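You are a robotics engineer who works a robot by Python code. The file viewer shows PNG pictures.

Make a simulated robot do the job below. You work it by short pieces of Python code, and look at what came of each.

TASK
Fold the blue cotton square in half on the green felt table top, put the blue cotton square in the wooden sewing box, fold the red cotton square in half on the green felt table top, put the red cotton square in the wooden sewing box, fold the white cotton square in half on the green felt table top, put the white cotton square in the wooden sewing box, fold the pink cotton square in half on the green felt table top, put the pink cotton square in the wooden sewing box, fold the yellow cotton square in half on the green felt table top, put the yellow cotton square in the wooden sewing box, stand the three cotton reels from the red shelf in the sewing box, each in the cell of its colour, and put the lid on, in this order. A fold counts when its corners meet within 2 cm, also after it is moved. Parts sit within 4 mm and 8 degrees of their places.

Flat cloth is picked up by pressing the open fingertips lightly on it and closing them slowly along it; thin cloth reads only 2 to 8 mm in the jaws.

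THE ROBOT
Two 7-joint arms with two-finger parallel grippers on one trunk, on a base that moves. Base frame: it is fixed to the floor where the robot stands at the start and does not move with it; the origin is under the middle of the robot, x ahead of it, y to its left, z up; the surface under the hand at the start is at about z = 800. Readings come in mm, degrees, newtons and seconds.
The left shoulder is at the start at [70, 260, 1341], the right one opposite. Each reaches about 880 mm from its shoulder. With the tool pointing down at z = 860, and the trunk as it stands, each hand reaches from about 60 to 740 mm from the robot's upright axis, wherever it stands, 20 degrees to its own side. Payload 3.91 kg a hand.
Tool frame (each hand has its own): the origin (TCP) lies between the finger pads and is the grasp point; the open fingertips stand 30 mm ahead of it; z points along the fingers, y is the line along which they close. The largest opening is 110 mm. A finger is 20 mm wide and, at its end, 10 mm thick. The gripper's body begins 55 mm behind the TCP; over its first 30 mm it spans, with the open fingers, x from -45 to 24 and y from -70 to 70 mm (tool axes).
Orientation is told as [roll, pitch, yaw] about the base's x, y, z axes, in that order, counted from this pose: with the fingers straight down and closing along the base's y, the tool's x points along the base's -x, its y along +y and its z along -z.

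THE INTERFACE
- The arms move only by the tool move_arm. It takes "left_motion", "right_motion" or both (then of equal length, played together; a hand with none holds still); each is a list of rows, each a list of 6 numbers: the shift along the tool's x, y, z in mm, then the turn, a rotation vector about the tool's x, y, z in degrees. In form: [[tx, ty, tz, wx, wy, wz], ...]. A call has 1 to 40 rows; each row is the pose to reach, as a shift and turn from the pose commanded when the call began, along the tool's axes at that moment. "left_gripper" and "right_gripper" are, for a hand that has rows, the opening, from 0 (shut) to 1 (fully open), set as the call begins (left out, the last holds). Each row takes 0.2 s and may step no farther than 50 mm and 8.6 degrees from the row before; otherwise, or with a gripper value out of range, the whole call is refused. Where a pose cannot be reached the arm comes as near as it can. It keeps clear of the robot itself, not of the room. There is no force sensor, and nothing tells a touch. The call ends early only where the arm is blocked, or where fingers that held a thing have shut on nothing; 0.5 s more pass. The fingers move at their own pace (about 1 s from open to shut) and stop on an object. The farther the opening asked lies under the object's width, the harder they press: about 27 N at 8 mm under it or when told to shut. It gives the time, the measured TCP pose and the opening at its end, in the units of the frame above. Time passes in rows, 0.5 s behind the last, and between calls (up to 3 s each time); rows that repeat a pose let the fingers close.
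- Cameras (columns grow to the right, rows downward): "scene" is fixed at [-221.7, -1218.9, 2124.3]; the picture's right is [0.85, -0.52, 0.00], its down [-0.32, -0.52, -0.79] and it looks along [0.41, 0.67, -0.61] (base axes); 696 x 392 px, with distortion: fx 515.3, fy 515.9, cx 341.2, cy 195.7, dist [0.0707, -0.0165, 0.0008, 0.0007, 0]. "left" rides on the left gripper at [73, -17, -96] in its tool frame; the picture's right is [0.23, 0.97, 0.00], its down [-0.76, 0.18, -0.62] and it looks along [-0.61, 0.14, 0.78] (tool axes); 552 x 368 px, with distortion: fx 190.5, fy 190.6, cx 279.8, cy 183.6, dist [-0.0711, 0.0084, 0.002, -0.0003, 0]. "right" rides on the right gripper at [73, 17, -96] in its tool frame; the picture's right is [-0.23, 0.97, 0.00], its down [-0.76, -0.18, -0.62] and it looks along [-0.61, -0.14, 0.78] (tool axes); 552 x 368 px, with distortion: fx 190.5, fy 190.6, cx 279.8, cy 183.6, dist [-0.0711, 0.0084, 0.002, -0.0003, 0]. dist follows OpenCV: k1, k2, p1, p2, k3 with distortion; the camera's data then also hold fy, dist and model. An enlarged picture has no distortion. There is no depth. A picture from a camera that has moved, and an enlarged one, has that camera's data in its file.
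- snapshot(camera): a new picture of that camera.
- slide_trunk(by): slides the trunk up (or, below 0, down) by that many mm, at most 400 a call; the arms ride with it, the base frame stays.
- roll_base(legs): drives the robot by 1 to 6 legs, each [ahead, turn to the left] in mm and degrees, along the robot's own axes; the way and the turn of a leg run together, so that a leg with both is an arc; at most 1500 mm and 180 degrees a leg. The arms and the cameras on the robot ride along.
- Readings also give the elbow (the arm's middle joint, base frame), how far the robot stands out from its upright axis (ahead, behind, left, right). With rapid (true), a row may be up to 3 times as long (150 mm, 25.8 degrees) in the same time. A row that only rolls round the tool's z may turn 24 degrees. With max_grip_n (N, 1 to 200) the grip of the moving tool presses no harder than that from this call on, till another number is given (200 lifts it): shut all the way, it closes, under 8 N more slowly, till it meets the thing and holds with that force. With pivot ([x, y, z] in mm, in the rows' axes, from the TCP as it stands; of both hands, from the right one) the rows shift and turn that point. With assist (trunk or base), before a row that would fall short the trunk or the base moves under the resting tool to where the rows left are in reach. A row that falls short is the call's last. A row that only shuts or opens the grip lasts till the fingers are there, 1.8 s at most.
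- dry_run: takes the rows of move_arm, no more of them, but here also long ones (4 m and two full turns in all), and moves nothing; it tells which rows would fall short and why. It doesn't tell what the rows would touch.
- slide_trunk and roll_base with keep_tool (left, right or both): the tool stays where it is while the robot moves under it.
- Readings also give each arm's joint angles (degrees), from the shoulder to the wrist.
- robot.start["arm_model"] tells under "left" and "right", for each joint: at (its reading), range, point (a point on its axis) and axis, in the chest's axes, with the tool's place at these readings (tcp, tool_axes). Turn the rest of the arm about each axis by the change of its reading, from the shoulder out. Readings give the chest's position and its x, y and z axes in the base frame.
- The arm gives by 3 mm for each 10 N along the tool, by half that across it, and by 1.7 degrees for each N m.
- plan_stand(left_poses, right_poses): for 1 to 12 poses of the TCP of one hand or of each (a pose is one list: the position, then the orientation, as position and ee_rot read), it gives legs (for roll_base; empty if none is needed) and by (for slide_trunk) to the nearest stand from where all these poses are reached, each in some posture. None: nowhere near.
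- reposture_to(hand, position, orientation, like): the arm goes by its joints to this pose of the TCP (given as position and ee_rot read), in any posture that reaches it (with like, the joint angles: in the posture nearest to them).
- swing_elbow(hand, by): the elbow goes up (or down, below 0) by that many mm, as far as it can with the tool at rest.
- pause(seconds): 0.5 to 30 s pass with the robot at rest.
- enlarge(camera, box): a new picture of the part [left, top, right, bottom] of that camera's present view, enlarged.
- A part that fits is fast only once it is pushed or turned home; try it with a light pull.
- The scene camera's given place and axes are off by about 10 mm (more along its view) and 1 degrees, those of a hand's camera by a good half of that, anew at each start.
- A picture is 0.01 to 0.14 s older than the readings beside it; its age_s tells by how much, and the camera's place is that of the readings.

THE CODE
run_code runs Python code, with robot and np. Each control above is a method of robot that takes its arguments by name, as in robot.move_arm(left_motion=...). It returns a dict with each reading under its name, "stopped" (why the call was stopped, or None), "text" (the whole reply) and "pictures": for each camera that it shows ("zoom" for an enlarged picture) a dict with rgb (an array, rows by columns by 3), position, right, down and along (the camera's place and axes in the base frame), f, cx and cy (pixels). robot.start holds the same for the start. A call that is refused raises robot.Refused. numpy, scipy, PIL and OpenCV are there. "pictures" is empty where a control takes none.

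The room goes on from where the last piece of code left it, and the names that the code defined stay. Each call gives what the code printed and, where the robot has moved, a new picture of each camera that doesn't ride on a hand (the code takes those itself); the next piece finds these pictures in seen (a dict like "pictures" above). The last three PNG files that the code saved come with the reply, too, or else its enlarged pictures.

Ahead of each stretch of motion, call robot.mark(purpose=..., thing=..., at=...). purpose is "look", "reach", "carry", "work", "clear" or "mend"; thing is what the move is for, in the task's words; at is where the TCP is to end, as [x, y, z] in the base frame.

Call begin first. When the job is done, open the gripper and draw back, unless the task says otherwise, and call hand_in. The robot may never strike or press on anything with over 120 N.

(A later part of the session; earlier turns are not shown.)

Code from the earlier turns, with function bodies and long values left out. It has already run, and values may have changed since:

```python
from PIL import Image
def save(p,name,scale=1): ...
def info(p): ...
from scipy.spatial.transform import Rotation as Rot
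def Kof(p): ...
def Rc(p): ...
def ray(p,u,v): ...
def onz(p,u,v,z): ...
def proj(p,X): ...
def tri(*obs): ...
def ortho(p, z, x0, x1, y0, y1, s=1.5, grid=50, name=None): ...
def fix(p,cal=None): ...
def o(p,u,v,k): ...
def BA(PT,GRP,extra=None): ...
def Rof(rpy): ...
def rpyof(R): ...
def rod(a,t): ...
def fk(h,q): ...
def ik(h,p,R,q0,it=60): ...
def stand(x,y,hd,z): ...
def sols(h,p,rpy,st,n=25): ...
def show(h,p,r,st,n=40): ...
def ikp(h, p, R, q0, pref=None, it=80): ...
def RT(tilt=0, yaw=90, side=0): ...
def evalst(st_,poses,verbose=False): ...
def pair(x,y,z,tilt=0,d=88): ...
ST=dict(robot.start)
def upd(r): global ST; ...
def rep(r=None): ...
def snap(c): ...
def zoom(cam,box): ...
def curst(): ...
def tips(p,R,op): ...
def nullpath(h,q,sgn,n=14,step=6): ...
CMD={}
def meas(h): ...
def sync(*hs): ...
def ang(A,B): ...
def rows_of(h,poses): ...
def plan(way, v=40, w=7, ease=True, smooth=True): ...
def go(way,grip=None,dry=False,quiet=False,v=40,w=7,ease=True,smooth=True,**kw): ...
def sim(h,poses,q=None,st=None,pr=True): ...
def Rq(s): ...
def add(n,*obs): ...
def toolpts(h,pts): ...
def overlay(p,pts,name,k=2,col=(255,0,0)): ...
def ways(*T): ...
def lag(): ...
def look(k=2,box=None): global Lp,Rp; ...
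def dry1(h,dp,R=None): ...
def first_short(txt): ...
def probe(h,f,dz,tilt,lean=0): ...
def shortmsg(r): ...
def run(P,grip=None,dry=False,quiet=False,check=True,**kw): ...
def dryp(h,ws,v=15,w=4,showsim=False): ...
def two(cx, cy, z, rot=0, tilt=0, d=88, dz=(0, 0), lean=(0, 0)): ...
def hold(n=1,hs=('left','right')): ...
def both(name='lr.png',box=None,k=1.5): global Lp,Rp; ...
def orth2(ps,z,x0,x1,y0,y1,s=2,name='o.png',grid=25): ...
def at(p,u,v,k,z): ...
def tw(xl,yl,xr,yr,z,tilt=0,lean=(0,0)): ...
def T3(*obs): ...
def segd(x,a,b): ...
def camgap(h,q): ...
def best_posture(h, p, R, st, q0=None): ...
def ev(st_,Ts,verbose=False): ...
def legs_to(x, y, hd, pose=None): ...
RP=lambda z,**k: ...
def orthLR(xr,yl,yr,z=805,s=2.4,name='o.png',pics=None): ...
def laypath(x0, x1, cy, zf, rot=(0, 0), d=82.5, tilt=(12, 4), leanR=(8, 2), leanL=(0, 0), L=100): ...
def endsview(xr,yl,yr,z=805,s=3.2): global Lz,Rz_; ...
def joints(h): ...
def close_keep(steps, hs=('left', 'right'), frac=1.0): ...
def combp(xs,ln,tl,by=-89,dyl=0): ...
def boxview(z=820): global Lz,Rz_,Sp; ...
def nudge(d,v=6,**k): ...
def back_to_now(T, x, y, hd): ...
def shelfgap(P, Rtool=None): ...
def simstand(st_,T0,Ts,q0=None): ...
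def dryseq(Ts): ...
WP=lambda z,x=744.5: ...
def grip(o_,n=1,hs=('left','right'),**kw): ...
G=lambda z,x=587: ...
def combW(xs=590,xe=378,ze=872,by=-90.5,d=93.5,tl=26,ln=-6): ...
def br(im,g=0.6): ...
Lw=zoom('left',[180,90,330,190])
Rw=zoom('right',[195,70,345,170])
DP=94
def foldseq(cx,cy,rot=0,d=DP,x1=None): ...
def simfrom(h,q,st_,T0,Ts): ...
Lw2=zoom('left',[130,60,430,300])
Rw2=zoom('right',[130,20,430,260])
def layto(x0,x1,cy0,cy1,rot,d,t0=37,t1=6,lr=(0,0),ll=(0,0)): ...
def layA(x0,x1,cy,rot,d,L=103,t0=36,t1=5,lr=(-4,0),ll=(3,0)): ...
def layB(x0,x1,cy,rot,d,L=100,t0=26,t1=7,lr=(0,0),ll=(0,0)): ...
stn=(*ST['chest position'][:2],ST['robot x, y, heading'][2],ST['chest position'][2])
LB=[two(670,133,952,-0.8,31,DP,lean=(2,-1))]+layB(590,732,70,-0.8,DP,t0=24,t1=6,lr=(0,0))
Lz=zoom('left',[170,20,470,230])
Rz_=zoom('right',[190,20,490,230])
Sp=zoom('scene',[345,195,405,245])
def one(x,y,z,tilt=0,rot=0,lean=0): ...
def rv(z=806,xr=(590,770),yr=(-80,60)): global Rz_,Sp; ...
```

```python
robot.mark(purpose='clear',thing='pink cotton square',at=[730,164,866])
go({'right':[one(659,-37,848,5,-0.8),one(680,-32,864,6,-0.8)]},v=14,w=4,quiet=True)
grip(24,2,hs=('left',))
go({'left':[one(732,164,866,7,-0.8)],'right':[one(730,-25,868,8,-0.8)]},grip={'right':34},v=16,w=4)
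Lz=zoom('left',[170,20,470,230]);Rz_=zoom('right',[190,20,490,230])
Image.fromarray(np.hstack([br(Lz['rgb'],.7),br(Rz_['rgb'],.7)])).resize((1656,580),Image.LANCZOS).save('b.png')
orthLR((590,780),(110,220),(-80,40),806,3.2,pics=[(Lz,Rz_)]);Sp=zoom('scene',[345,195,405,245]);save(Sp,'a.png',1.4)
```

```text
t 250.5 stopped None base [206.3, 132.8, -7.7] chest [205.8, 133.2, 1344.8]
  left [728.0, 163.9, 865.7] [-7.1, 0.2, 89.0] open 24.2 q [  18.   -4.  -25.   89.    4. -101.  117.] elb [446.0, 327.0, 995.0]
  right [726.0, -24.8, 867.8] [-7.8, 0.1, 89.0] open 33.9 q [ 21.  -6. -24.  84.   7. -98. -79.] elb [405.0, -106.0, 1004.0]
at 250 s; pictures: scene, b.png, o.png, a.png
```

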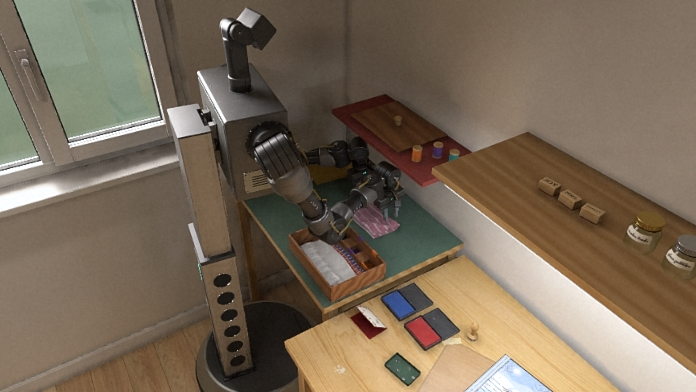

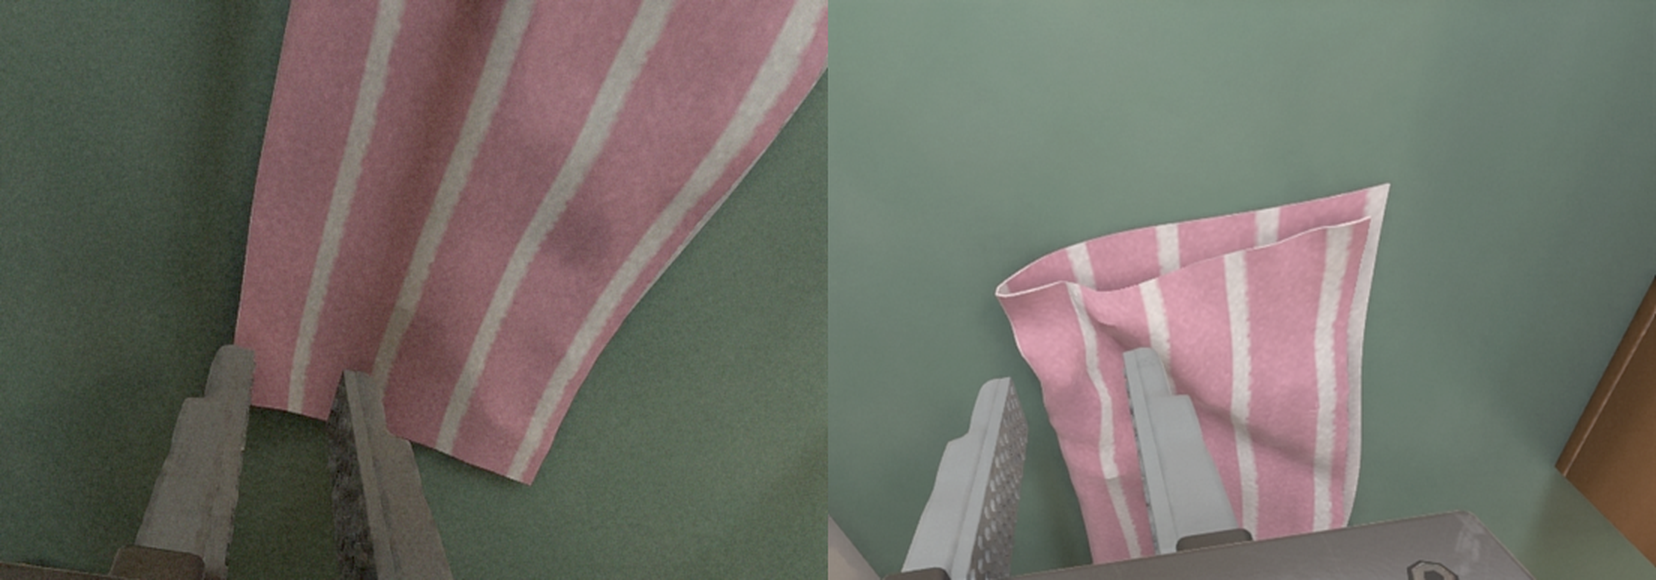

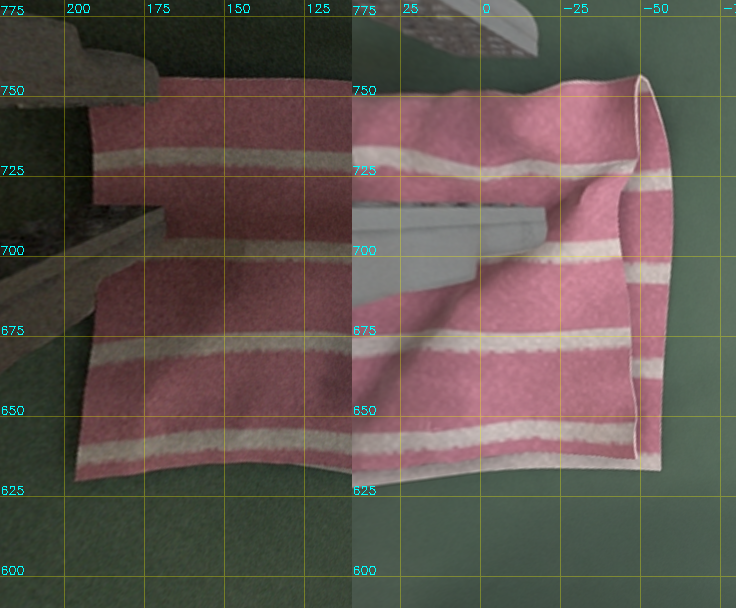

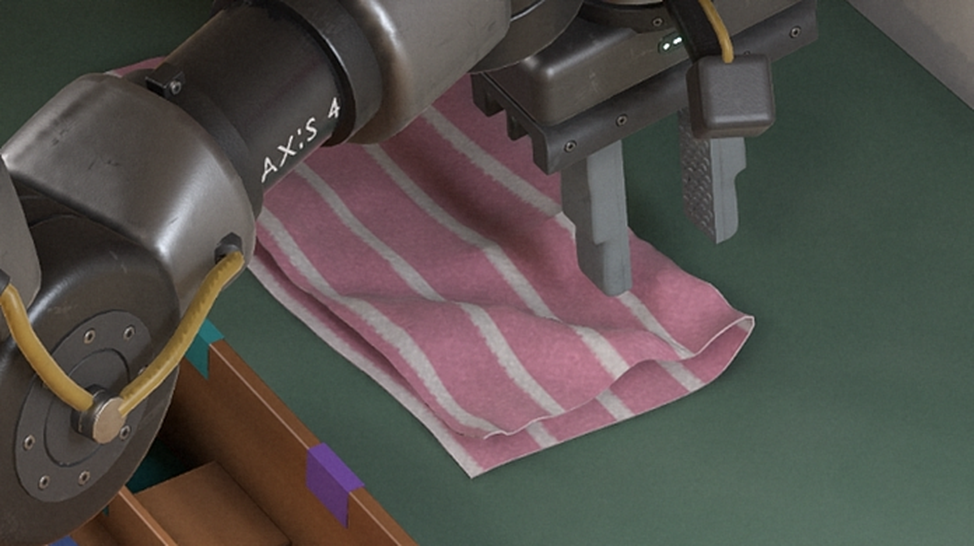

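```python
kz=828/Rz_['rgb'].shape[1]
print('crease end R',T3(o(Rz_,996-828,291,kz),o(Sp,754,319,1.4)))
print('top corner R',T3(o(Rz_,1370-828,218,kz),o(Sp,484,437,1.4)))
print('bot corner R',T3(o(Rz_,1389-828,184,kz),o(Sp,472,477,1.4)))
print('stripe4 top R',T3(o(Rz_,1075-828,284,kz),o(Sp,686,357,1.4)))
print('stripe4 bot R',T3(o(Rz_,1076-828,246,kz),o(Sp,695,388,1.4)))
for x,t in [(746,6),(746,3),(746,1),(735,1)]:
    T=two(x,70,831,0,t,DP);print(x,t,[simfrom(h,ST[h+'_joint angles'],stn,CMD,[T]) for h in T]);run(plan(ways(T),12,4),dry=True)
print(ev((205.8,133,-7.7,1320),[two(746,70,831,0,1,DP)],True))
```

```text
crease end R (array([754.9, -49.8, 813.8]), [0.7, 0.7])
top corner R (array([639.8, -49.5, 813.3]), [1.2, 1.2])
bot corner R (array([632.1, -54.3, 802.2]), [1.2, 1.2])
stripe4 top R (array([729.6, -44.1, 803.8]), [1.3, 1.3])
stripe4 bot R (array([726.7, -54.9, 798.5]), [0.7, 0.7])
746 6 [{'ok': True, 'j2': -4, 'j5': (4, 4), 'j6': -100, 'j7': 117, 'cam': 158, 'shelf': 37, 'ymax': [327, 200, 164], 'ez': 994, 'qe': array([ 19.,  -5., -23.,  80.,   4., -94., 117.])}, {'ok': True, 'j2': -7, 'j5': (6, 7), 'j6': -97, 'j7': 81, 'cam': 117, 'shelf': 36, 'ymax': [-95, -35, -23], 'ez': 1003, 'qe': array([ 23.,  -8., -21.,  73.,   6., -91., -81.])}]
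DRY: every row is in reach
746 3 [{'ok': True, 'j2': -5, 'j5': (4, 4), 'j6': -100, 'j7': 117, 'cam': 158, 'shelf': 37, 'ymax': [327, 200, 164], 'ez': 994, 'qe': array([ 21.,  -6., -21.,  78.,   4., -96., 115.])}, {'ok': True, 'j2': -8, 'j5': (4, 7), 'j6': -97, 'j7': 81, 'cam': 117, 'shelf': 36, 'ymax': [-92, -35, -23], 'ez': 1003, 'qe': array([ 25.,  -8., -20.,  70.,   4., -93., -80.])}]
DRY: every row is in reach
746 1 [{'ok': True, 'j2': -6, 'j5': (3, 4), 'j6': -100, 'j7': 117, 'cam': 158, 'shelf': 37, 'ymax': [327, 200, 164], 'ez': 994, 'qe': array([ 21.,  -7., -19.,  76.,   4., -97., 114.])}, {'ok': True, 'j2': -8, 'j5': (-26, 7), 'j6': -97, 'j7': 81, 'cam': 104, 'shelf': 36, 'ymax': [-94, -35, -24], 'ez': 1003, 'qe': array([ 28.,  -8., -13.,  66., -27., -94., -56.])}]
DRY: every row is in reach
735 1 [{'ok': True, 'j2': -6, 'j5': (4, 4), 'j6': -100, 'j7': 117, 'cam': 158, 'shelf': 37, 'ymax': [327, 200, 164], 'ez': 994, 'qe': array([ 20.,  -6., -20.,  78.,   4., -98., 115.])}, {'ok': True, 'j2': -8, 'j5': (5, 7), 'j6': -97, 'j7': 81, 'cam': 117, 'shelf': 36, 'ymax': [-92, -35, -23], 'ez': 1003, 'qe': array([ 24.,  -8., -20.,  71.,   5., -95., -81.])}]
DRY: every row is in reach
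left [745. 164. 831.] [  26.   -5.  -33.   76.   45. -103.   86.] 6 elb [487. 308. 992.] j5 [ 667.  158. 1002.] j6 [ 742.  164. 1021.]
right [745. -24. 831.] [ 27.  -9. -23.  71.  16. -99. -89.] 2 elb [ 441.  -91. 1001.] j5 [ 666.  -25. 1008.] j6 [ 742.  -24. 1021.]
[6, 2]
at 250 s; pictures: scene
```

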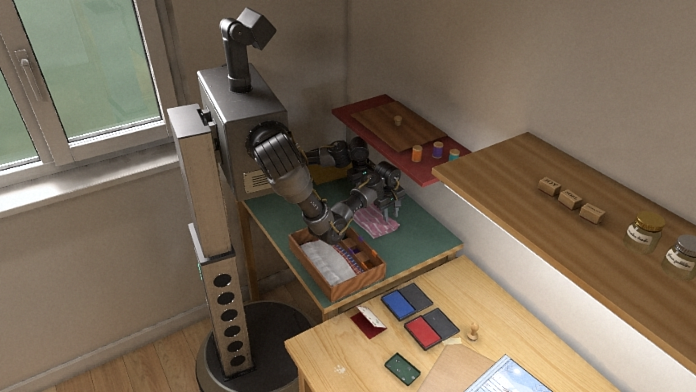

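```python
robot.mark(purpose='reach',thing='pink cotton square',at=[745,163,831])
go(ways(two(745,69.5,852,-0.6,5,DP),two(746,69.5,830.5,-0.6,3,DP)),grip={'left':30,'right':30},v=10,w=4);print(lag())
def ev2(z=806,xr=(590,780),yl=(110,220),yr=(-80,40)):
    global Lz,Rz_,Sp
    Lz=zoom('left',[170,20,470,230]);Rz_=zoom('right',[190,20,490,230])
    Image.fromarray(np.hstack([br(Lz['rgb'],.7),br(Rz_['rgb'],.7)])).resize((1656,580),Image.LANCZOS).save('b.png')
    orthLR(xr,yl,yr,z,3.2,pics=[(Lz,Rz_)]);Sp=zoom('scene',[345,195,405,245]);save(Sp,'a.png',1.4)
ev2()
```

```text
t 252.1 stopped None base [206.3, 132.8, -7.7] chest [205.0, 133.2, 1345.0]
  left [745.1, 162.7, 833.0] [-3.1, -0.1, 89.3] open 29.6 q [ 21.  -6. -21.  77.   4. -96. 114.] elb [462.0, 310.0, 1005.0]
  right [744.0, -24.2, 832.6] [-3.3, 0.0, 89.4] open 30.0 q [ 25.  -8. -20.  70.   6. -93. -81.] elb [430.0, -93.0, 1019.0]
{'left': [-0.3, -0.8, 2.5, 29.6], 'right': [0.6, 0.3, 2.1, 30.0]}
at 252 s; pictures: scene, b.png, o.png, a.png
```

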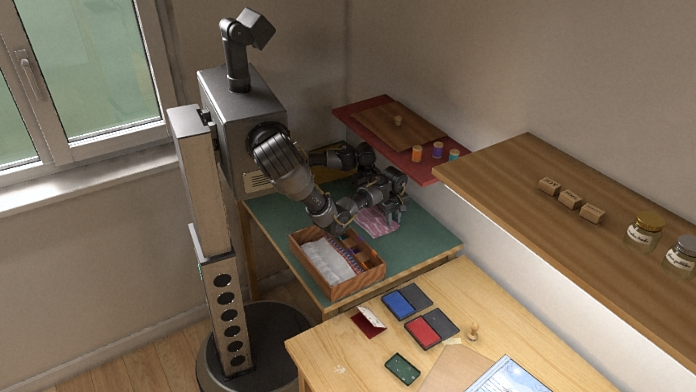

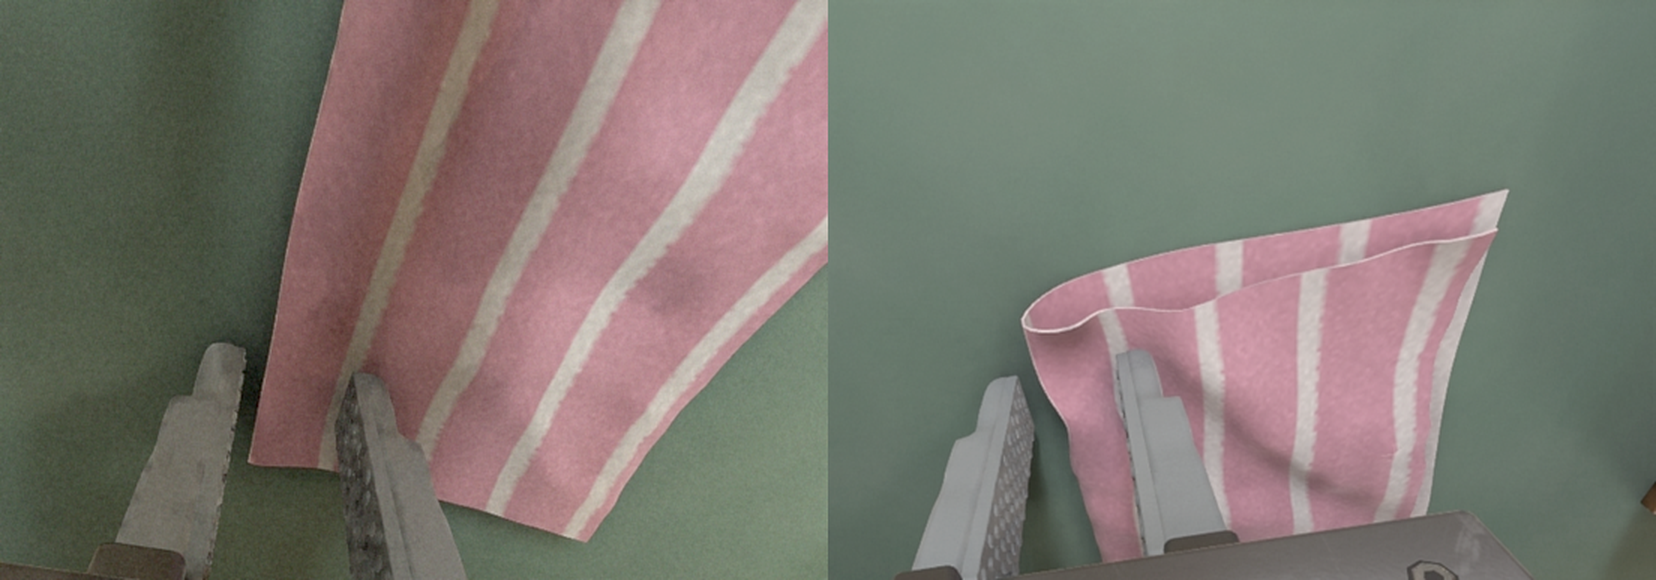

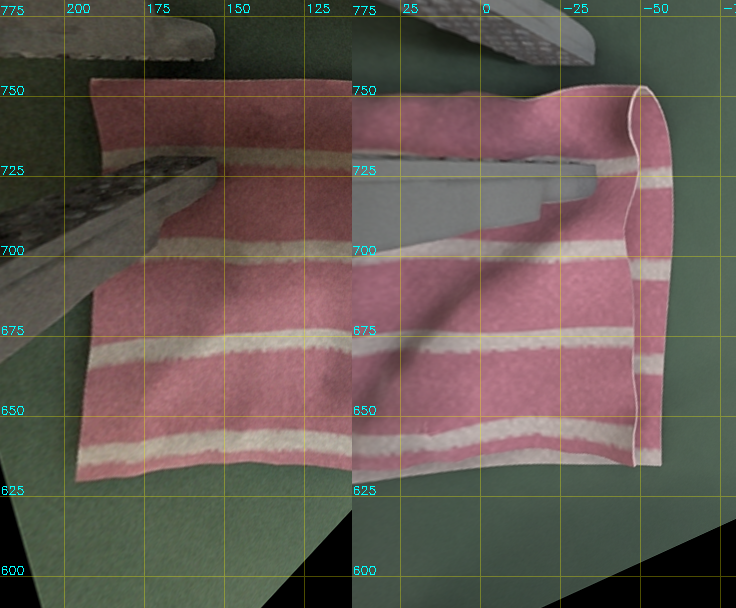

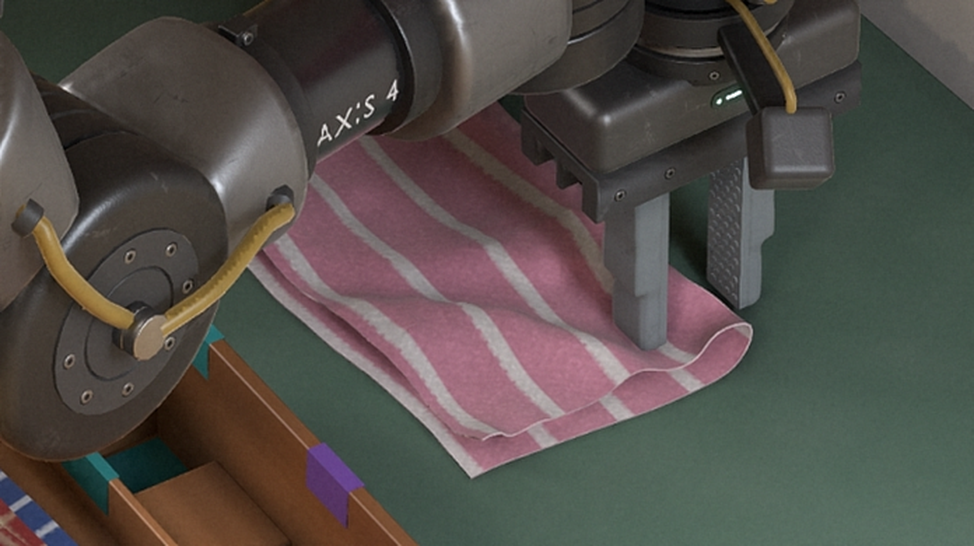

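```python
try:
    close_keep((24,18,12),frac={'left':-0.65,'right':-1.0})
except RuntimeError as e: print(e)
print(lag());ev2()
```

```text
{'left': [0.5, -1.0, 2.4, 11.7], 'right': [1.1, 0.9, 2.1, 10.9]}
at 254 s; pictures: scene, b.png, o.png, a.png
```

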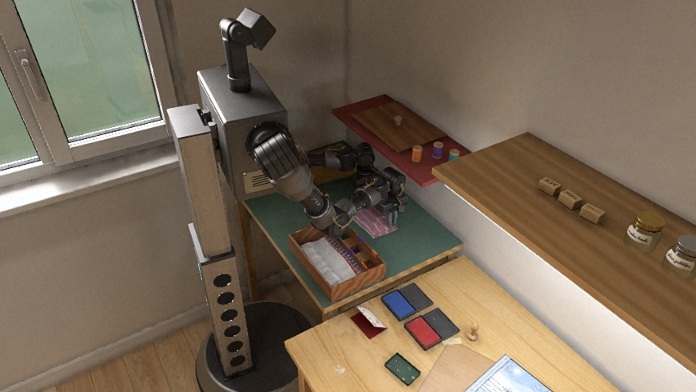

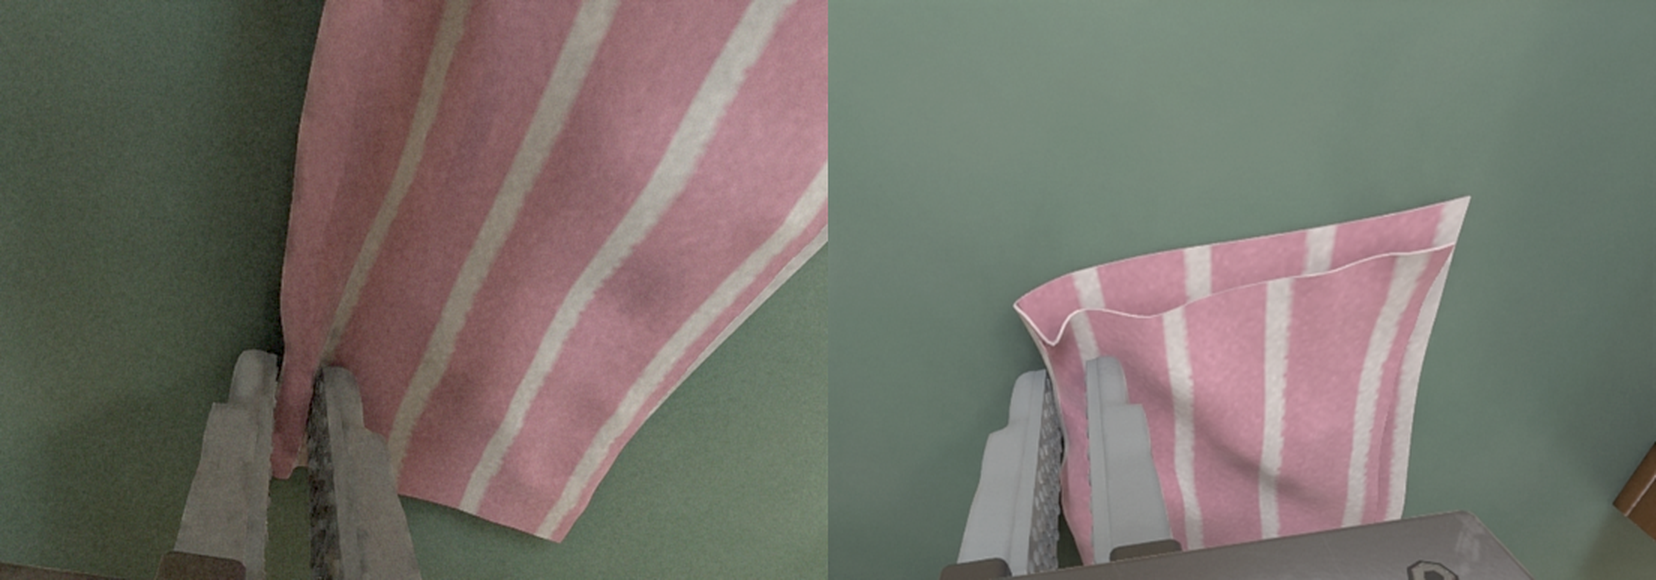

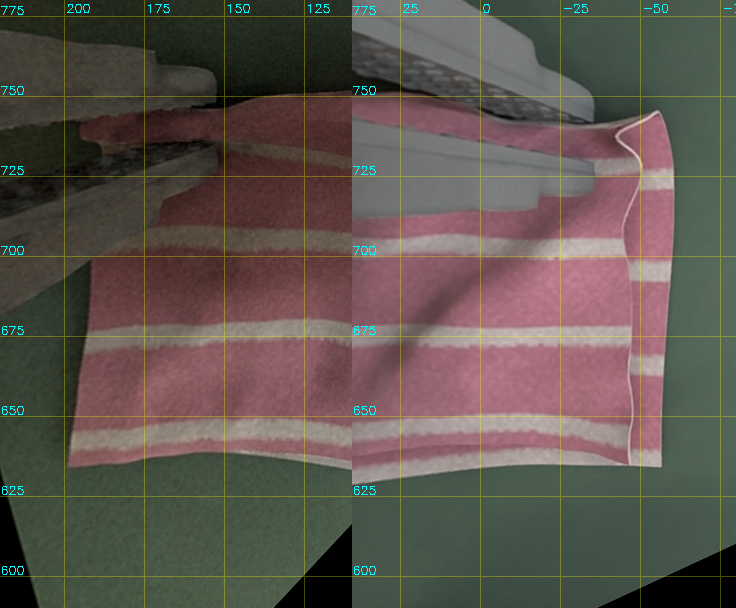

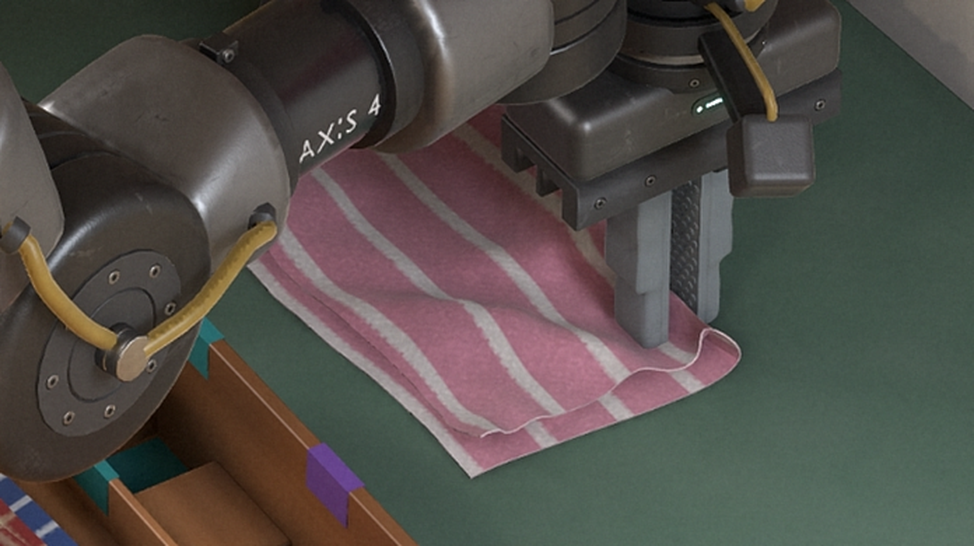

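```python
close_keep((0,),frac={'left':-0.2,'right':-1.0})
print(lag());ev2()
```

```text
{'left': [0.5, -0.5, 2.5, 8.6], 'right': [1.5, 0.5, 2.4, 7.4]}
at 255 s; pictures: scene, b.png, o.png, a.png
```

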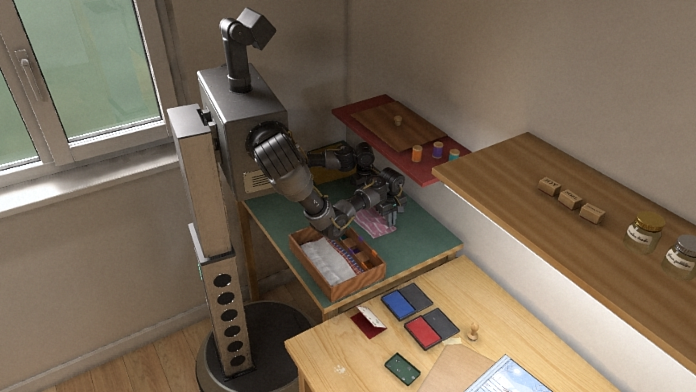

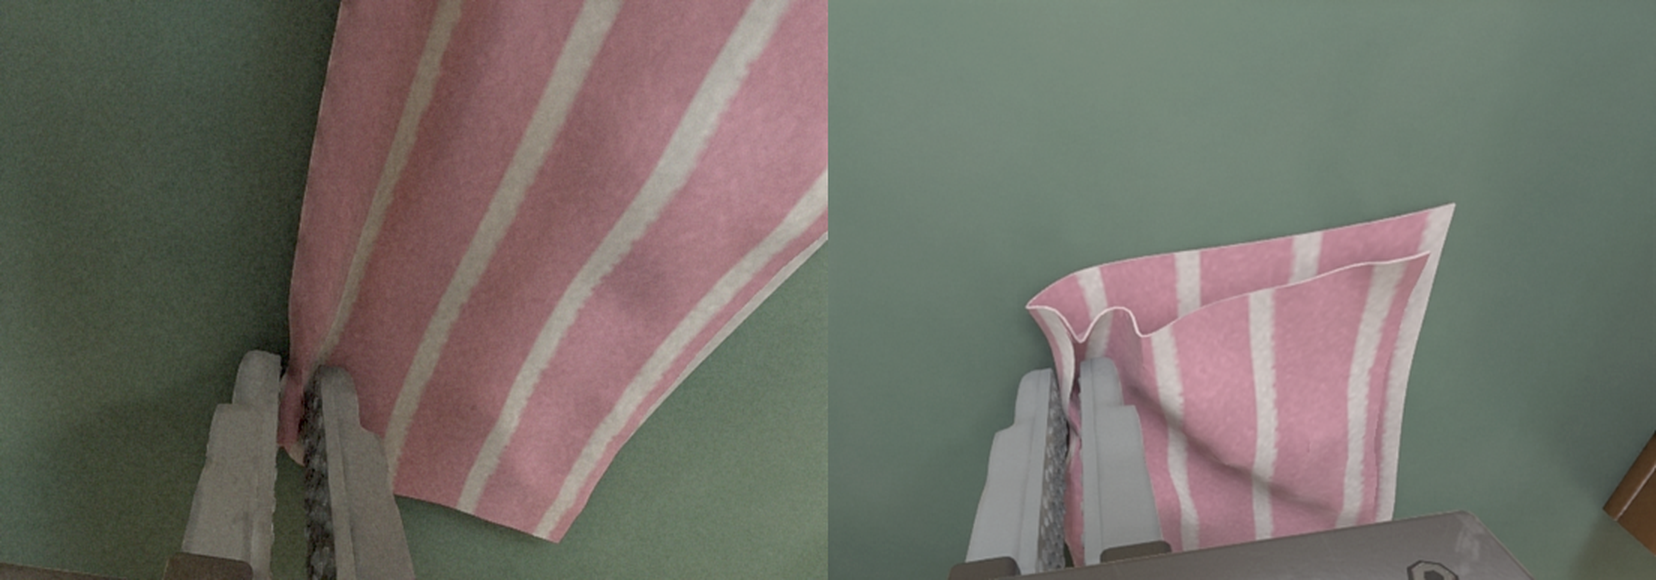

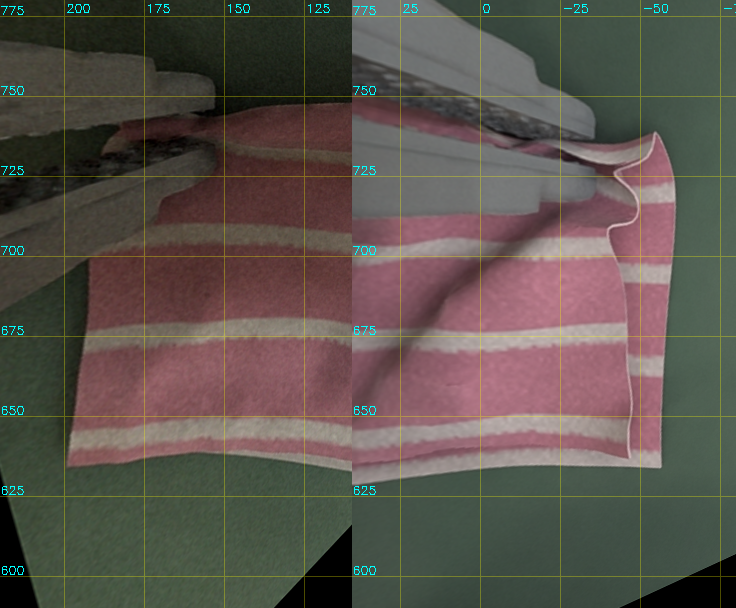

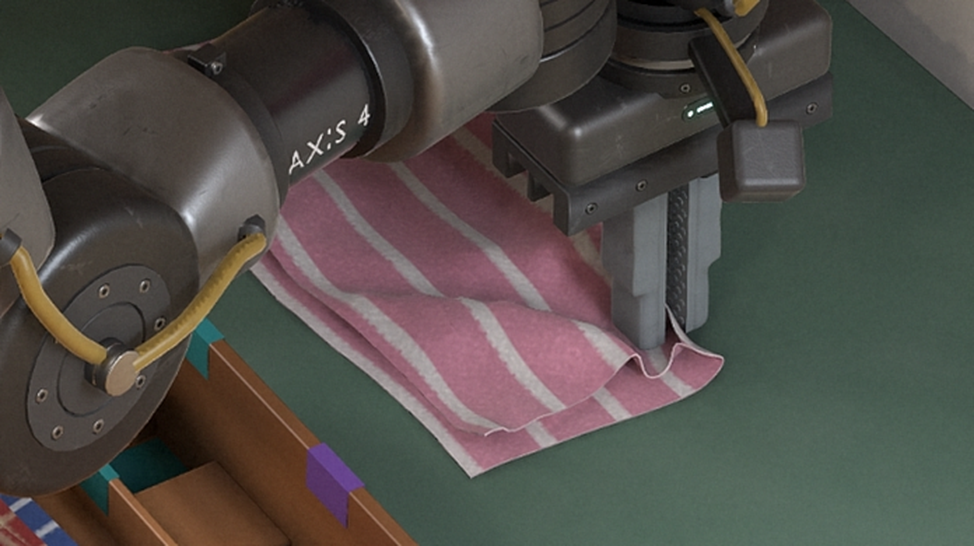

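```python
robot.mark(purpose='carry',thing='pink cotton square',at=[478,3,862])
P={h:[(CMD[h][0]+[0,0,1.8],CMD[h][1])]*3 for h in CMD};run(P,grip={'left':0,'right':0},quiet=True,check=False);print(lag())
upC=[two(730,69.5,860,-0.6,9,DP),two(706,69.5,905,-0.5,20,DP),two(672,69.5,950,-0.3,29,DP,lean=(2,-2)),two(640,69.5,975,0,30,DP,lean=(3,-3))]
for h in ('left','right'): print(simfrom(h,ST[h+'_joint angles'],stn,CMD,upC))
if max(ST['left_opening'],ST['right_opening'])<7 and dryseq(upC):
    go(ways(*upC),v=18,w=5)
    both('b.png',[150,20,420,200]);Sp=zoom('scene',[335,175,405,235]);save(Sp,'a.png',1.4)
```

```text
{'left': [0.3, -0.6, 0.8, 8.6], 'right': [1.2, 0.5, 0.8, 7.4]}
{'ok': False, 'j2': -5, 'j5': (0, 7), 'j6': -113, 'j7': 160, 'cam': 159, 'shelf': 23, 'ymax': [439, 223, 164], 'ez': 987, 'qe': array([  25.,   16.,  -63.,  124.,   -0., -113.,  161.])}
{'ok': True, 'j2': -7, 'j5': (5, 9), 'j6': -103, 'j7': 80, 'cam': 87, 'shelf': 24, 'ymax': [-95, -36, -12], 'ez': 984, 'qe': array([  19.,   17.,  -53.,  125.,    7., -104.,  -48.])}
at 256 s; pictures: scene
```

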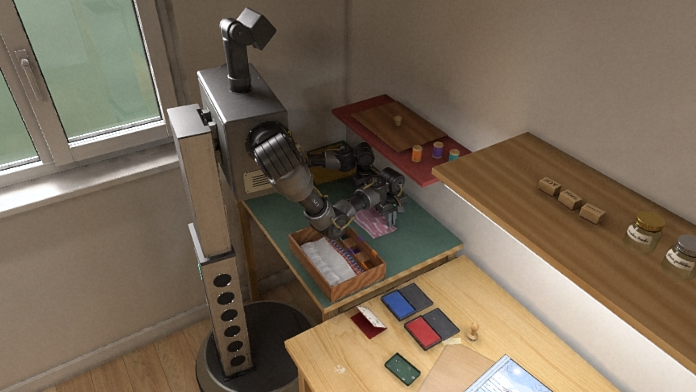

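```python
upC=[two(728,69.5,858,-0.6,10,DP),two(704,69.5,900,-0.5,21,DP),two(674,69.5,940,-0.3,29,DP,lean=(1,-2)),two(650,69.5,955,0,30,DP,lean=(1,-3))]
for h in ('left','right'): print(simfrom(h,ST[h+'_joint angles'],stn,CMD,upC))
go(ways(*upC),v=18,w=5)
both('b.png',[150,20,420,200]);Sp=zoom('scene',[335,175,405,235]);save(Sp,'a.png',1.4)
```

```text
{'ok': True, 'j2': -5, 'j5': (4, 7), 'j6': -107, 'j7': 158, 'cam': 160, 'shelf': 30, 'ymax': [449, 228, 164], 'ez': 986, 'qe': array([  25.,   18.,  -65.,  122.,    4., -108.,  159.])}
{'ok': True, 'j2': -7, 'j5': (5, 10), 'j6': -99, 'j7': 80, 'cam': 93, 'shelf': 31, 'ymax': [-95, -36, -12], 'ez': 983, 'qe': array([  19.,   18.,  -54.,  121.,    9., -100.,  -49.])}
t 258.5 stopped None base [206.3, 132.8, -7.7] chest [206.1, 133.0, 1344.0]
  left [634.7, 162.7, 950.8] [-30.1, -1.1, 90.4] open 8.2 q [  24.   17.  -63.  122.    1. -108.  159.] elb [481.0, 446.0, 1012.0]
  right [635.3, -23.3, 951.2] [-30.1, 2.5, 88.5] open 6.2 q [  21.   19.  -57.  121.   13. -100.  -50.] elb [372.0, -250.0, 1007.0]
at 259 s; pictures: scene, b.png, a.png
```

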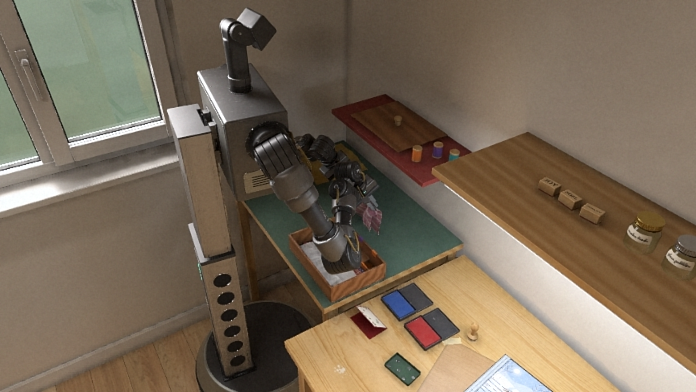

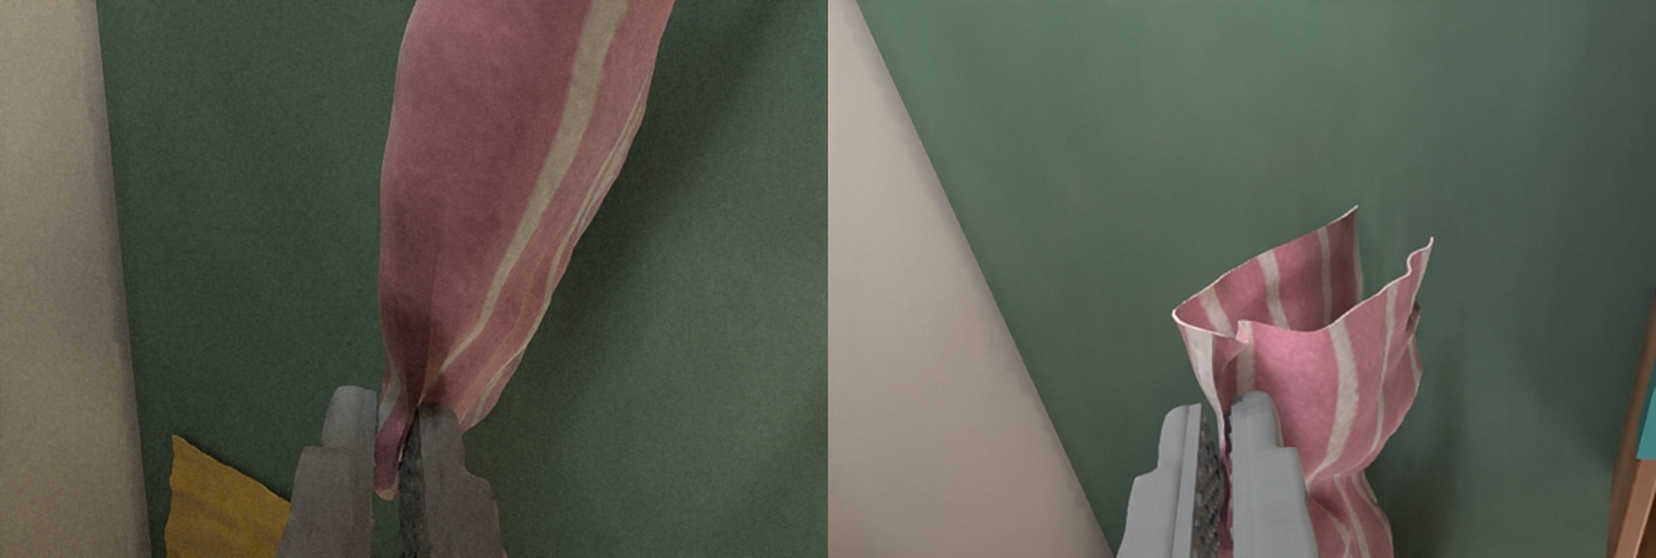

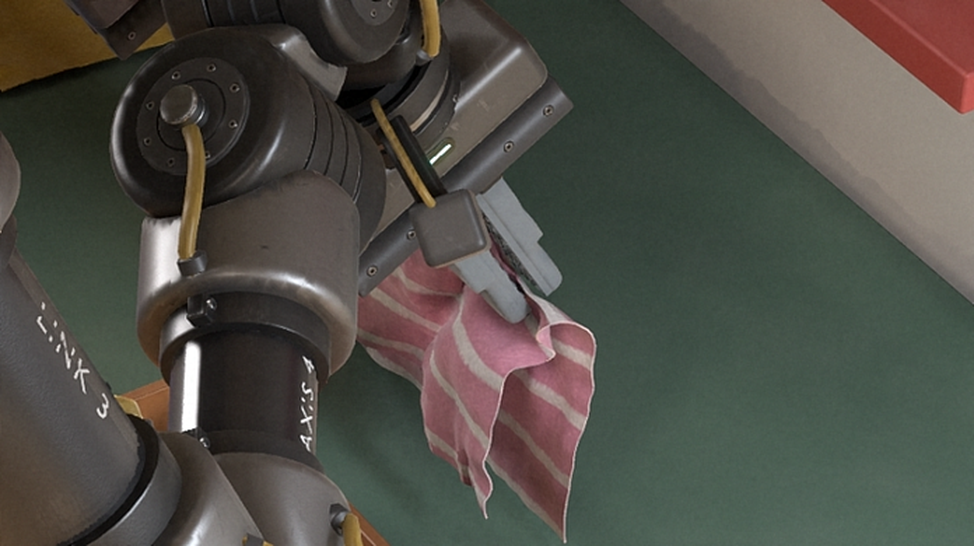

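```python
print('far corner',T3(o(Rp,1357-828,206,1.5),o(Sp,565,541,1.4)))
print('near corner',T3(o(Rp,1432-828,237,1.5),o(Sp,486,517,1.4)))
print({h:(CMD[h][0]+30*CMD[h][1][:,2]).round(1) for h in CMD})
def combB(xs=318,xe=480,ze=862,by=-90.5,d=DP,tl=14):
    return [two(xs,by,1010,0,tl,d),two(xs+10,by,992,0,tl-1,d),two(385,by,968,0,10,d),two(425,by,935,0,7,d),two(452,by,898,0,4,d),two(xe-9,by,872,0,2,d),two(xe,by,ze,0,0,d)]
for st_ in [(-40,170,-25,1424),(-60,150,-22,1424),(-80,160,-22,1424),(-20,130,-22,1424),(-40,130,-24,1424),(-60,130,-24,1424),(-40,190,-30,1424),(-20,170,-28,1424)]:
    C=combB();a=simstand(st_,C[0],C[1:])
    print(st_,ev(st_,[C[0],C[-1]]),{h:(a[h]['ok'],a[h]['j2'],a[h]['j5'],a[h]['j6'],a[h]['j7'],'cam',a[h]['cam'],a[h]['ymax'][0]) for h in a})
```

```text
far corner (array([650.9, -57.3, 814.7]), [1.8, 1.8])
near corner (array([617.8, -48.5, 837.3]), [0.8, 0.8])
{'left': array([650. , 163.5, 925. ]), 'right': array([650. , -24.5, 925. ])}
(-40, 170, -25, 1424) [-2, 6, 3, 2] {'left': (False, -8, (-19, 0), -113, 167, 'cam', 159, 293), 'right': (True, -8, (-19, 10), -106, 110, 'cam', 133, -115)}
(-60, 150, -22, 1424) [-1, 6, 3, 2] {'left': (True, -8, (-20, 13), -112, 156, 'cam', 159, 292), 'right': (True, -8, (-18, 9), -106, 106, 'cam', 130, -135)}
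(-80, 160, -22, 1424) [1, 7, 3, -99] {'left': (True, -8, (-26, 12), -111, 159, 'cam', 160, 290), 'right': (False, -8, (-8, 9), -105, 107, 'cam', 132, -127)}
(-20, 130, -22, 1424) [-4, 5, 4, 9] {'left': (False, -8, (-1, 1), -113, 167, 'cam', 159, 294), 'right': (True, -8, (-5, 9), -107, 103, 'cam', 126, -149)}
(-40, 130, -24, 1424) [-3, 6, 5, 2] {'left': (False, -7, (-1, 1), -113, 165, 'cam', 159, 291), 'right': (True, -8, (-29, 9), -106, 103, 'cam', 127, -149)}
(-60, 130, -24, 1424) [-2, 7, 5, -2] {'left': (False, -7, (-1, 1), -113, 162, 'cam', 159, 286), 'right': (False, -8, (-33, 9), -105, 102, 'cam', 128, -150)}
(-40, 190, -30, 1424) [-3, 7, 5, -99] {'left': (False, -7, (-2, 0), -113, 169, 'cam', 159, 296), 'right': (False, -8, (-35, 10), -105, 114, 'cam', 130, -96)}
(-20, 170, -28, 1424) [-4, 6, 4, 2] {'left': (False, -7, (-2, 3), -113, 170, 'cam', 159, 298), 'right': (False, -8, (-31, 10), -106, 111, 'cam', 134, -112)}
at 259 s; pictures: none, as the robot has not moved
```

```python
from scipy.ndimage import gaussian_filter as gf
def sweep(ps,xr,yr,zs,s=2.0,sig=8):
    sc=[]
    for z in zs:
        ims=[ortho(fix(p),z,*xr,*yr,s,0).astype('f4').mean(2) for p in ps]
        hp=[gf(i,1.5)-gf(i,6) for i in ims]
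        a,b=hp;sc.append(gf(a*b,sig*s)/np.sqrt(gf(a*a,sig*s)*gf(b*b,sig*s)+1e-6))
    sc=np.array(sc);return zs[sc.argmax(0)],sc.max(0)
zs=np.arange(805,875,1.5)
for ps,yr in (((Rw,Rw2),(-220,-140)),((Lw,Lw2),(-40,40))):
    Z,S=sweep(ps,(345,500),yr,zs)
    print([p['position'].round(0) for p in ps])
    for x in range(490,345,-12):
        r=int((500-x)*2);print(x,[(int(Z[r,c]),round(float(S[r,c]),1)) for c in range(10,160,25)])
Image.fromarray(np.hstack([ortho(fix(p),830,335,520,-240,-130,2.6,25) for p in (Rw,Rw2)]+[ortho(fix(p),830,335,520,-50,60,2.6,25) for p in (Lw,Lw2)])).save('o.png')
```

```text
[array([ 356., -257., 1039.]), array([ 353., -138., 1060.])]
490 [(808, 0.9), (808, 0.9), (809, 0.9), (809, 0.9), (809, 0.9), (809, 0.9)]
478 [(809, 1.0), (809, 1.0), (809, 0.9), (809, 0.9), (809, 0.9), (811, 0.8)]
466 [(809, 1.0), (809, 1.0), (809, 0.9), (809, 0.9), (811, 0.9), (812, 0.9)]
454 [(809, 0.9), (811, 0.9), (811, 0.9), (811, 0.9), (812, 0.9), (812, 1.0)]
442 [(809, 0.8), (809, 0.8), (842, 0.9), (842, 0.8), (812, 0.6), (812, 0.7)]
430 [(809, 0.7), (811, 0.7), (811, 0.7), (868, 0.4), (841, 0.2), (812, 0.2)]
418 [(811, 0.4), (811, 0.5), (814, 0.3), (805, 0.1), (842, 0.1), (842, 0.0)]
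406 [(820, 0.5), (824, 0.4), (826, 0.2), (805, 0.1), (859, 0.1), (833, 0.0)]
394 [(824, 0.2), (826, 0.2), (848, 0.2), (805, 0.1), (866, 0.1), (859, 0.0)]
382 [(805, 0.1), (863, 0.1), (827, 0.1), (829, 0.0), (874, 0.0), (868, 0.0)]
370 [(805, 0.2), (830, 0.1), (863, 0.1), (827, 0.0), (829, -0.0), (874, 0.0)]
358 [(814, 0.4), (832, 0.0), (874, 0.0), (865, 0.0), (829, 0.0), (835, -0.0)]
346 [(814, 0.5), (815, 0.1), (874, -0.0), (874, 0.0), (805, 0.0), (838, 0.0)]
[array([ 389.,  -71., 1042.]), array([ 464.,   16., 1071.])]
490 [(811, 0.8), (812, 0.7), (812, 0.3), (814, 0.1), (815, 0.0), (806, 0.0)]
478 [(811, 0.8), (811, 0.6), (812, 0.2), (814, 0.1), (815, 0.0), (806, 0.0)]
466 [(815, 0.6), (812, 0.3), (872, 0.1), (874, 0.0), (811, 0.0), (805, 0.0)]
454 [(817, 0.7), (817, 0.4), (868, 0.1), (869, 0.0), (841, 0.0), (827, 0.0)]
442 [(815, 0.7), (815, 0.5), (817, 0.1), (866, 0.0), (874, 0.0), (805, 0.0)]
430 [(814, 0.5), (814, 0.4), (814, 0.1), (848, 0.0), (874, 0.0), (805, 0.0)]
418 [(869, 0.2), (838, 0.2), (838, 0.1), (842, 0.0), (859, 0.0), (805, 0.0)]
406 [(836, 0.4), (836, 0.3), (836, 0.1), (845, 0.0), (854, 0.0), (805, 0.0)]
394 [(836, 0.3), (821, 0.2), (823, 0.1), (845, 0.0), (854, 0.0), (805, 0.0)]
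382 [(841, 0.1), (820, 0.1), (821, 0.1), (833, 0.0), (805, 0.0), (805, 0.0)]
370 [(820, 0.0), (820, 0.0), (821, 0.0), (833, 0.0), (805, 0.0), (805, 0.0)]
358 [(820, 0.0), (820, 0.0), (823, 0.0), (836, 0.0), (805, 0.0), (805, 0.0)]
346 [(806, 0.0), (811, 0.0), (821, 0.0), (835, 0.0), (805, 0.0), (805, 0.0)]
at 259 s; pictures: o.png
```

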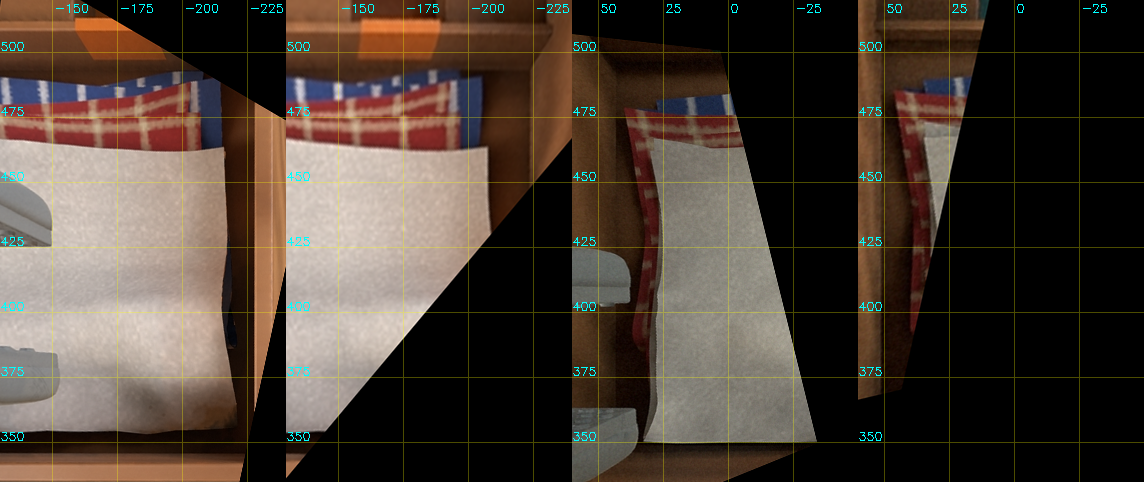

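```python
def combB(xs=330,xe=478,ze=856,by=-90.5,d=DP,tl=22,te=4):
    return [two(xs,by,1012,0,tl,d),two(xs+8,by,992,0,tl-2,d),two(385,by,968,0,tl*.75,d),two(422,by,937,0,tl*.55,d),two(449,by,900,0,tl*.35,d),two(xe-10,by,869,0,te+1,d),two(xe,by,ze,0,te,d)]
C=combB()
for st_ in [(-30,150,-22,1424),(-30,130,-22,1424),(-10,130,-22,1424),(-40,130,-18,1424),(-20,110,-18,1424),(-40,110,-18,1424),(-20,90,-16,1424),(-40,90,-14,1424),(-20,60,-12,1424)]:
    a=simstand(st_,C[0],C[1:])
    print(st_,ev(st_,[C[0],C[-1]]),{h:(a[h]['ok'],a[h]['j2'],a[h]['j5'],a[h]['j6'],a[h]['j7'],'cam',a[h]['cam'],a[h]['ymax'][0]) for h in a})
```

```text
(-30, 150, -22, 1424) [-1, 13, 4, 12] {'left': (True, -8, (0, 14), -113, 169, 'cam', 159, 302), 'right': (True, -8, (2, 12), -99, 112, 'cam', 140, -116)}
(-30, 130, -22, 1424) [-2, 14, 6, 11] {'left': (False, -7, (9, 14), -113, 170, 'cam', 159, 301), 'right': (True, -8, (-2, 10), -99, 106, 'cam', 136, -140)}
(-10, 130, -22, 1424) [-4, 14, 6, 13] {'left': (False, -7, (17, 23), -113, 170, 'cam', 159, 301), 'right': (True, -8, (4, 11), -99, 107, 'cam', 137, -138)}
(-40, 130, -18, 1424) [0, 14, 4, 15] {'left': (True, -8, (-14, 18), -111, 163, 'cam', 160, 301), 'right': (True, -8, (8, 11), -99, 106, 'cam', 136, -141)}
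(-20, 110, -18, 1424) [-2, 14, 5, 15] {'left': (False, -8, (7, 12), -113, 170, 'cam', 159, 301), 'right': (True, -7, (8, 9), -99, 100, 'cam', 132, -160)}
(-40, 110, -18, 1424) [0, 14, 5, 13] {'left': (True, -8, (3, 19), -112, 164, 'cam', 160, 300), 'right': (True, -8, (6, 9), -99, 100, 'cam', 132, -161)}
(-20, 90, -16, 1424) [-1, 14, 5, 15] {'left': (True, -8, (10, 15), -113, 167, 'cam', 159, 300), 'right': (True, -6, (6, 8), -99, 96, 'cam', 127, -175)}
(-40, 90, -14, 1424) [1, 14, 4, 16] {'left': (True, -8, (-8, 16), -111, 162, 'cam', 161, 300), 'right': (True, -6, (6, 8), -99, 96, 'cam', 127, -174)}
(-20, 60, -12, 1424) [0, 13, 5, 15] {'left': (True, -8, (12, 18), -112, 164, 'cam', 160, 299), 'right': (True, -5, (5, 6), -99, 91, 'cam', 118, -197)}
at 259 s; pictures: none, as the robot has not moved
```

```python
r=upd(robot.slide_trunk(by=80));print(r['stopped'])
r=upd(robot.roll_base(legs=[[-60,21],[-100,-4],[-95,-25]]));print(r['stopped']);rep();sync()
stn=(*ST['chest position'][:2],ST['robot x, y, heading'][2],ST['chest position'][2])
C=combB()
for h in ('left','right'): print(simfrom(h,ST[h+'_joint angles'],stn,CMD,C))
print(dryseq(C));both('b.png')
```

```text
None
None
t 264.5 stopped None base [-49.2, 117.9, -16.1] chest [-50.2, 115.3, 1424.8]
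  left [379.0, 83.3, 1031.3] [-30.0, -0.9, 82.2] open 8.2 q [  23.   17.  -62.  122.    0. -108.  159.] elb [266.0, 386.0, 1091.0]
  right [352.5, -100.5, 1031.2] [-30.2, 2.5, 80.2] open 2.0 q [  21.   19.  -58.  121.   13. -100.  -50.] elb [60.0, -287.0, 1088.0]
{'ok': False, 'j2': -8, 'j5': (-17, 1), 'j6': -113, 'j7': 169, 'cam': 159, 'shelf': 183, 'ymax': [386, 164, 93], 'ez': 1073, 'qe': array([ 27.,  -8., -27.,  57., -17., -81., 151.])}
{'ok': True, 'j2': -8, 'j5': (11, 28), 'j6': -100, 'j7': 115, 'cam': 94, 'shelf': 183, 'ymax': [-147, -119, -77], 'ez': 1050, 'qe': array([  29.,   -8.,  -10.,   53.,   11.,  -79., -104.])}
DRY every row is in reach
left ymax elb,j5,j6 [369. 147.  76.] elb zmin 1074.0 shelf gap 183 j5 -19.0 2.0 end q [ 28.  -8. -27.  56. -19. -81. 153.]
right ymax elb,j5,j6 [-146. -131. -100.] elb zmin 1050.0 shelf gap 183 j5 12.0 29.0 end q [  29.   -8.  -10.   53.   12.  -79. -106.]
True
at 265 s; pictures: scene, b.png
```

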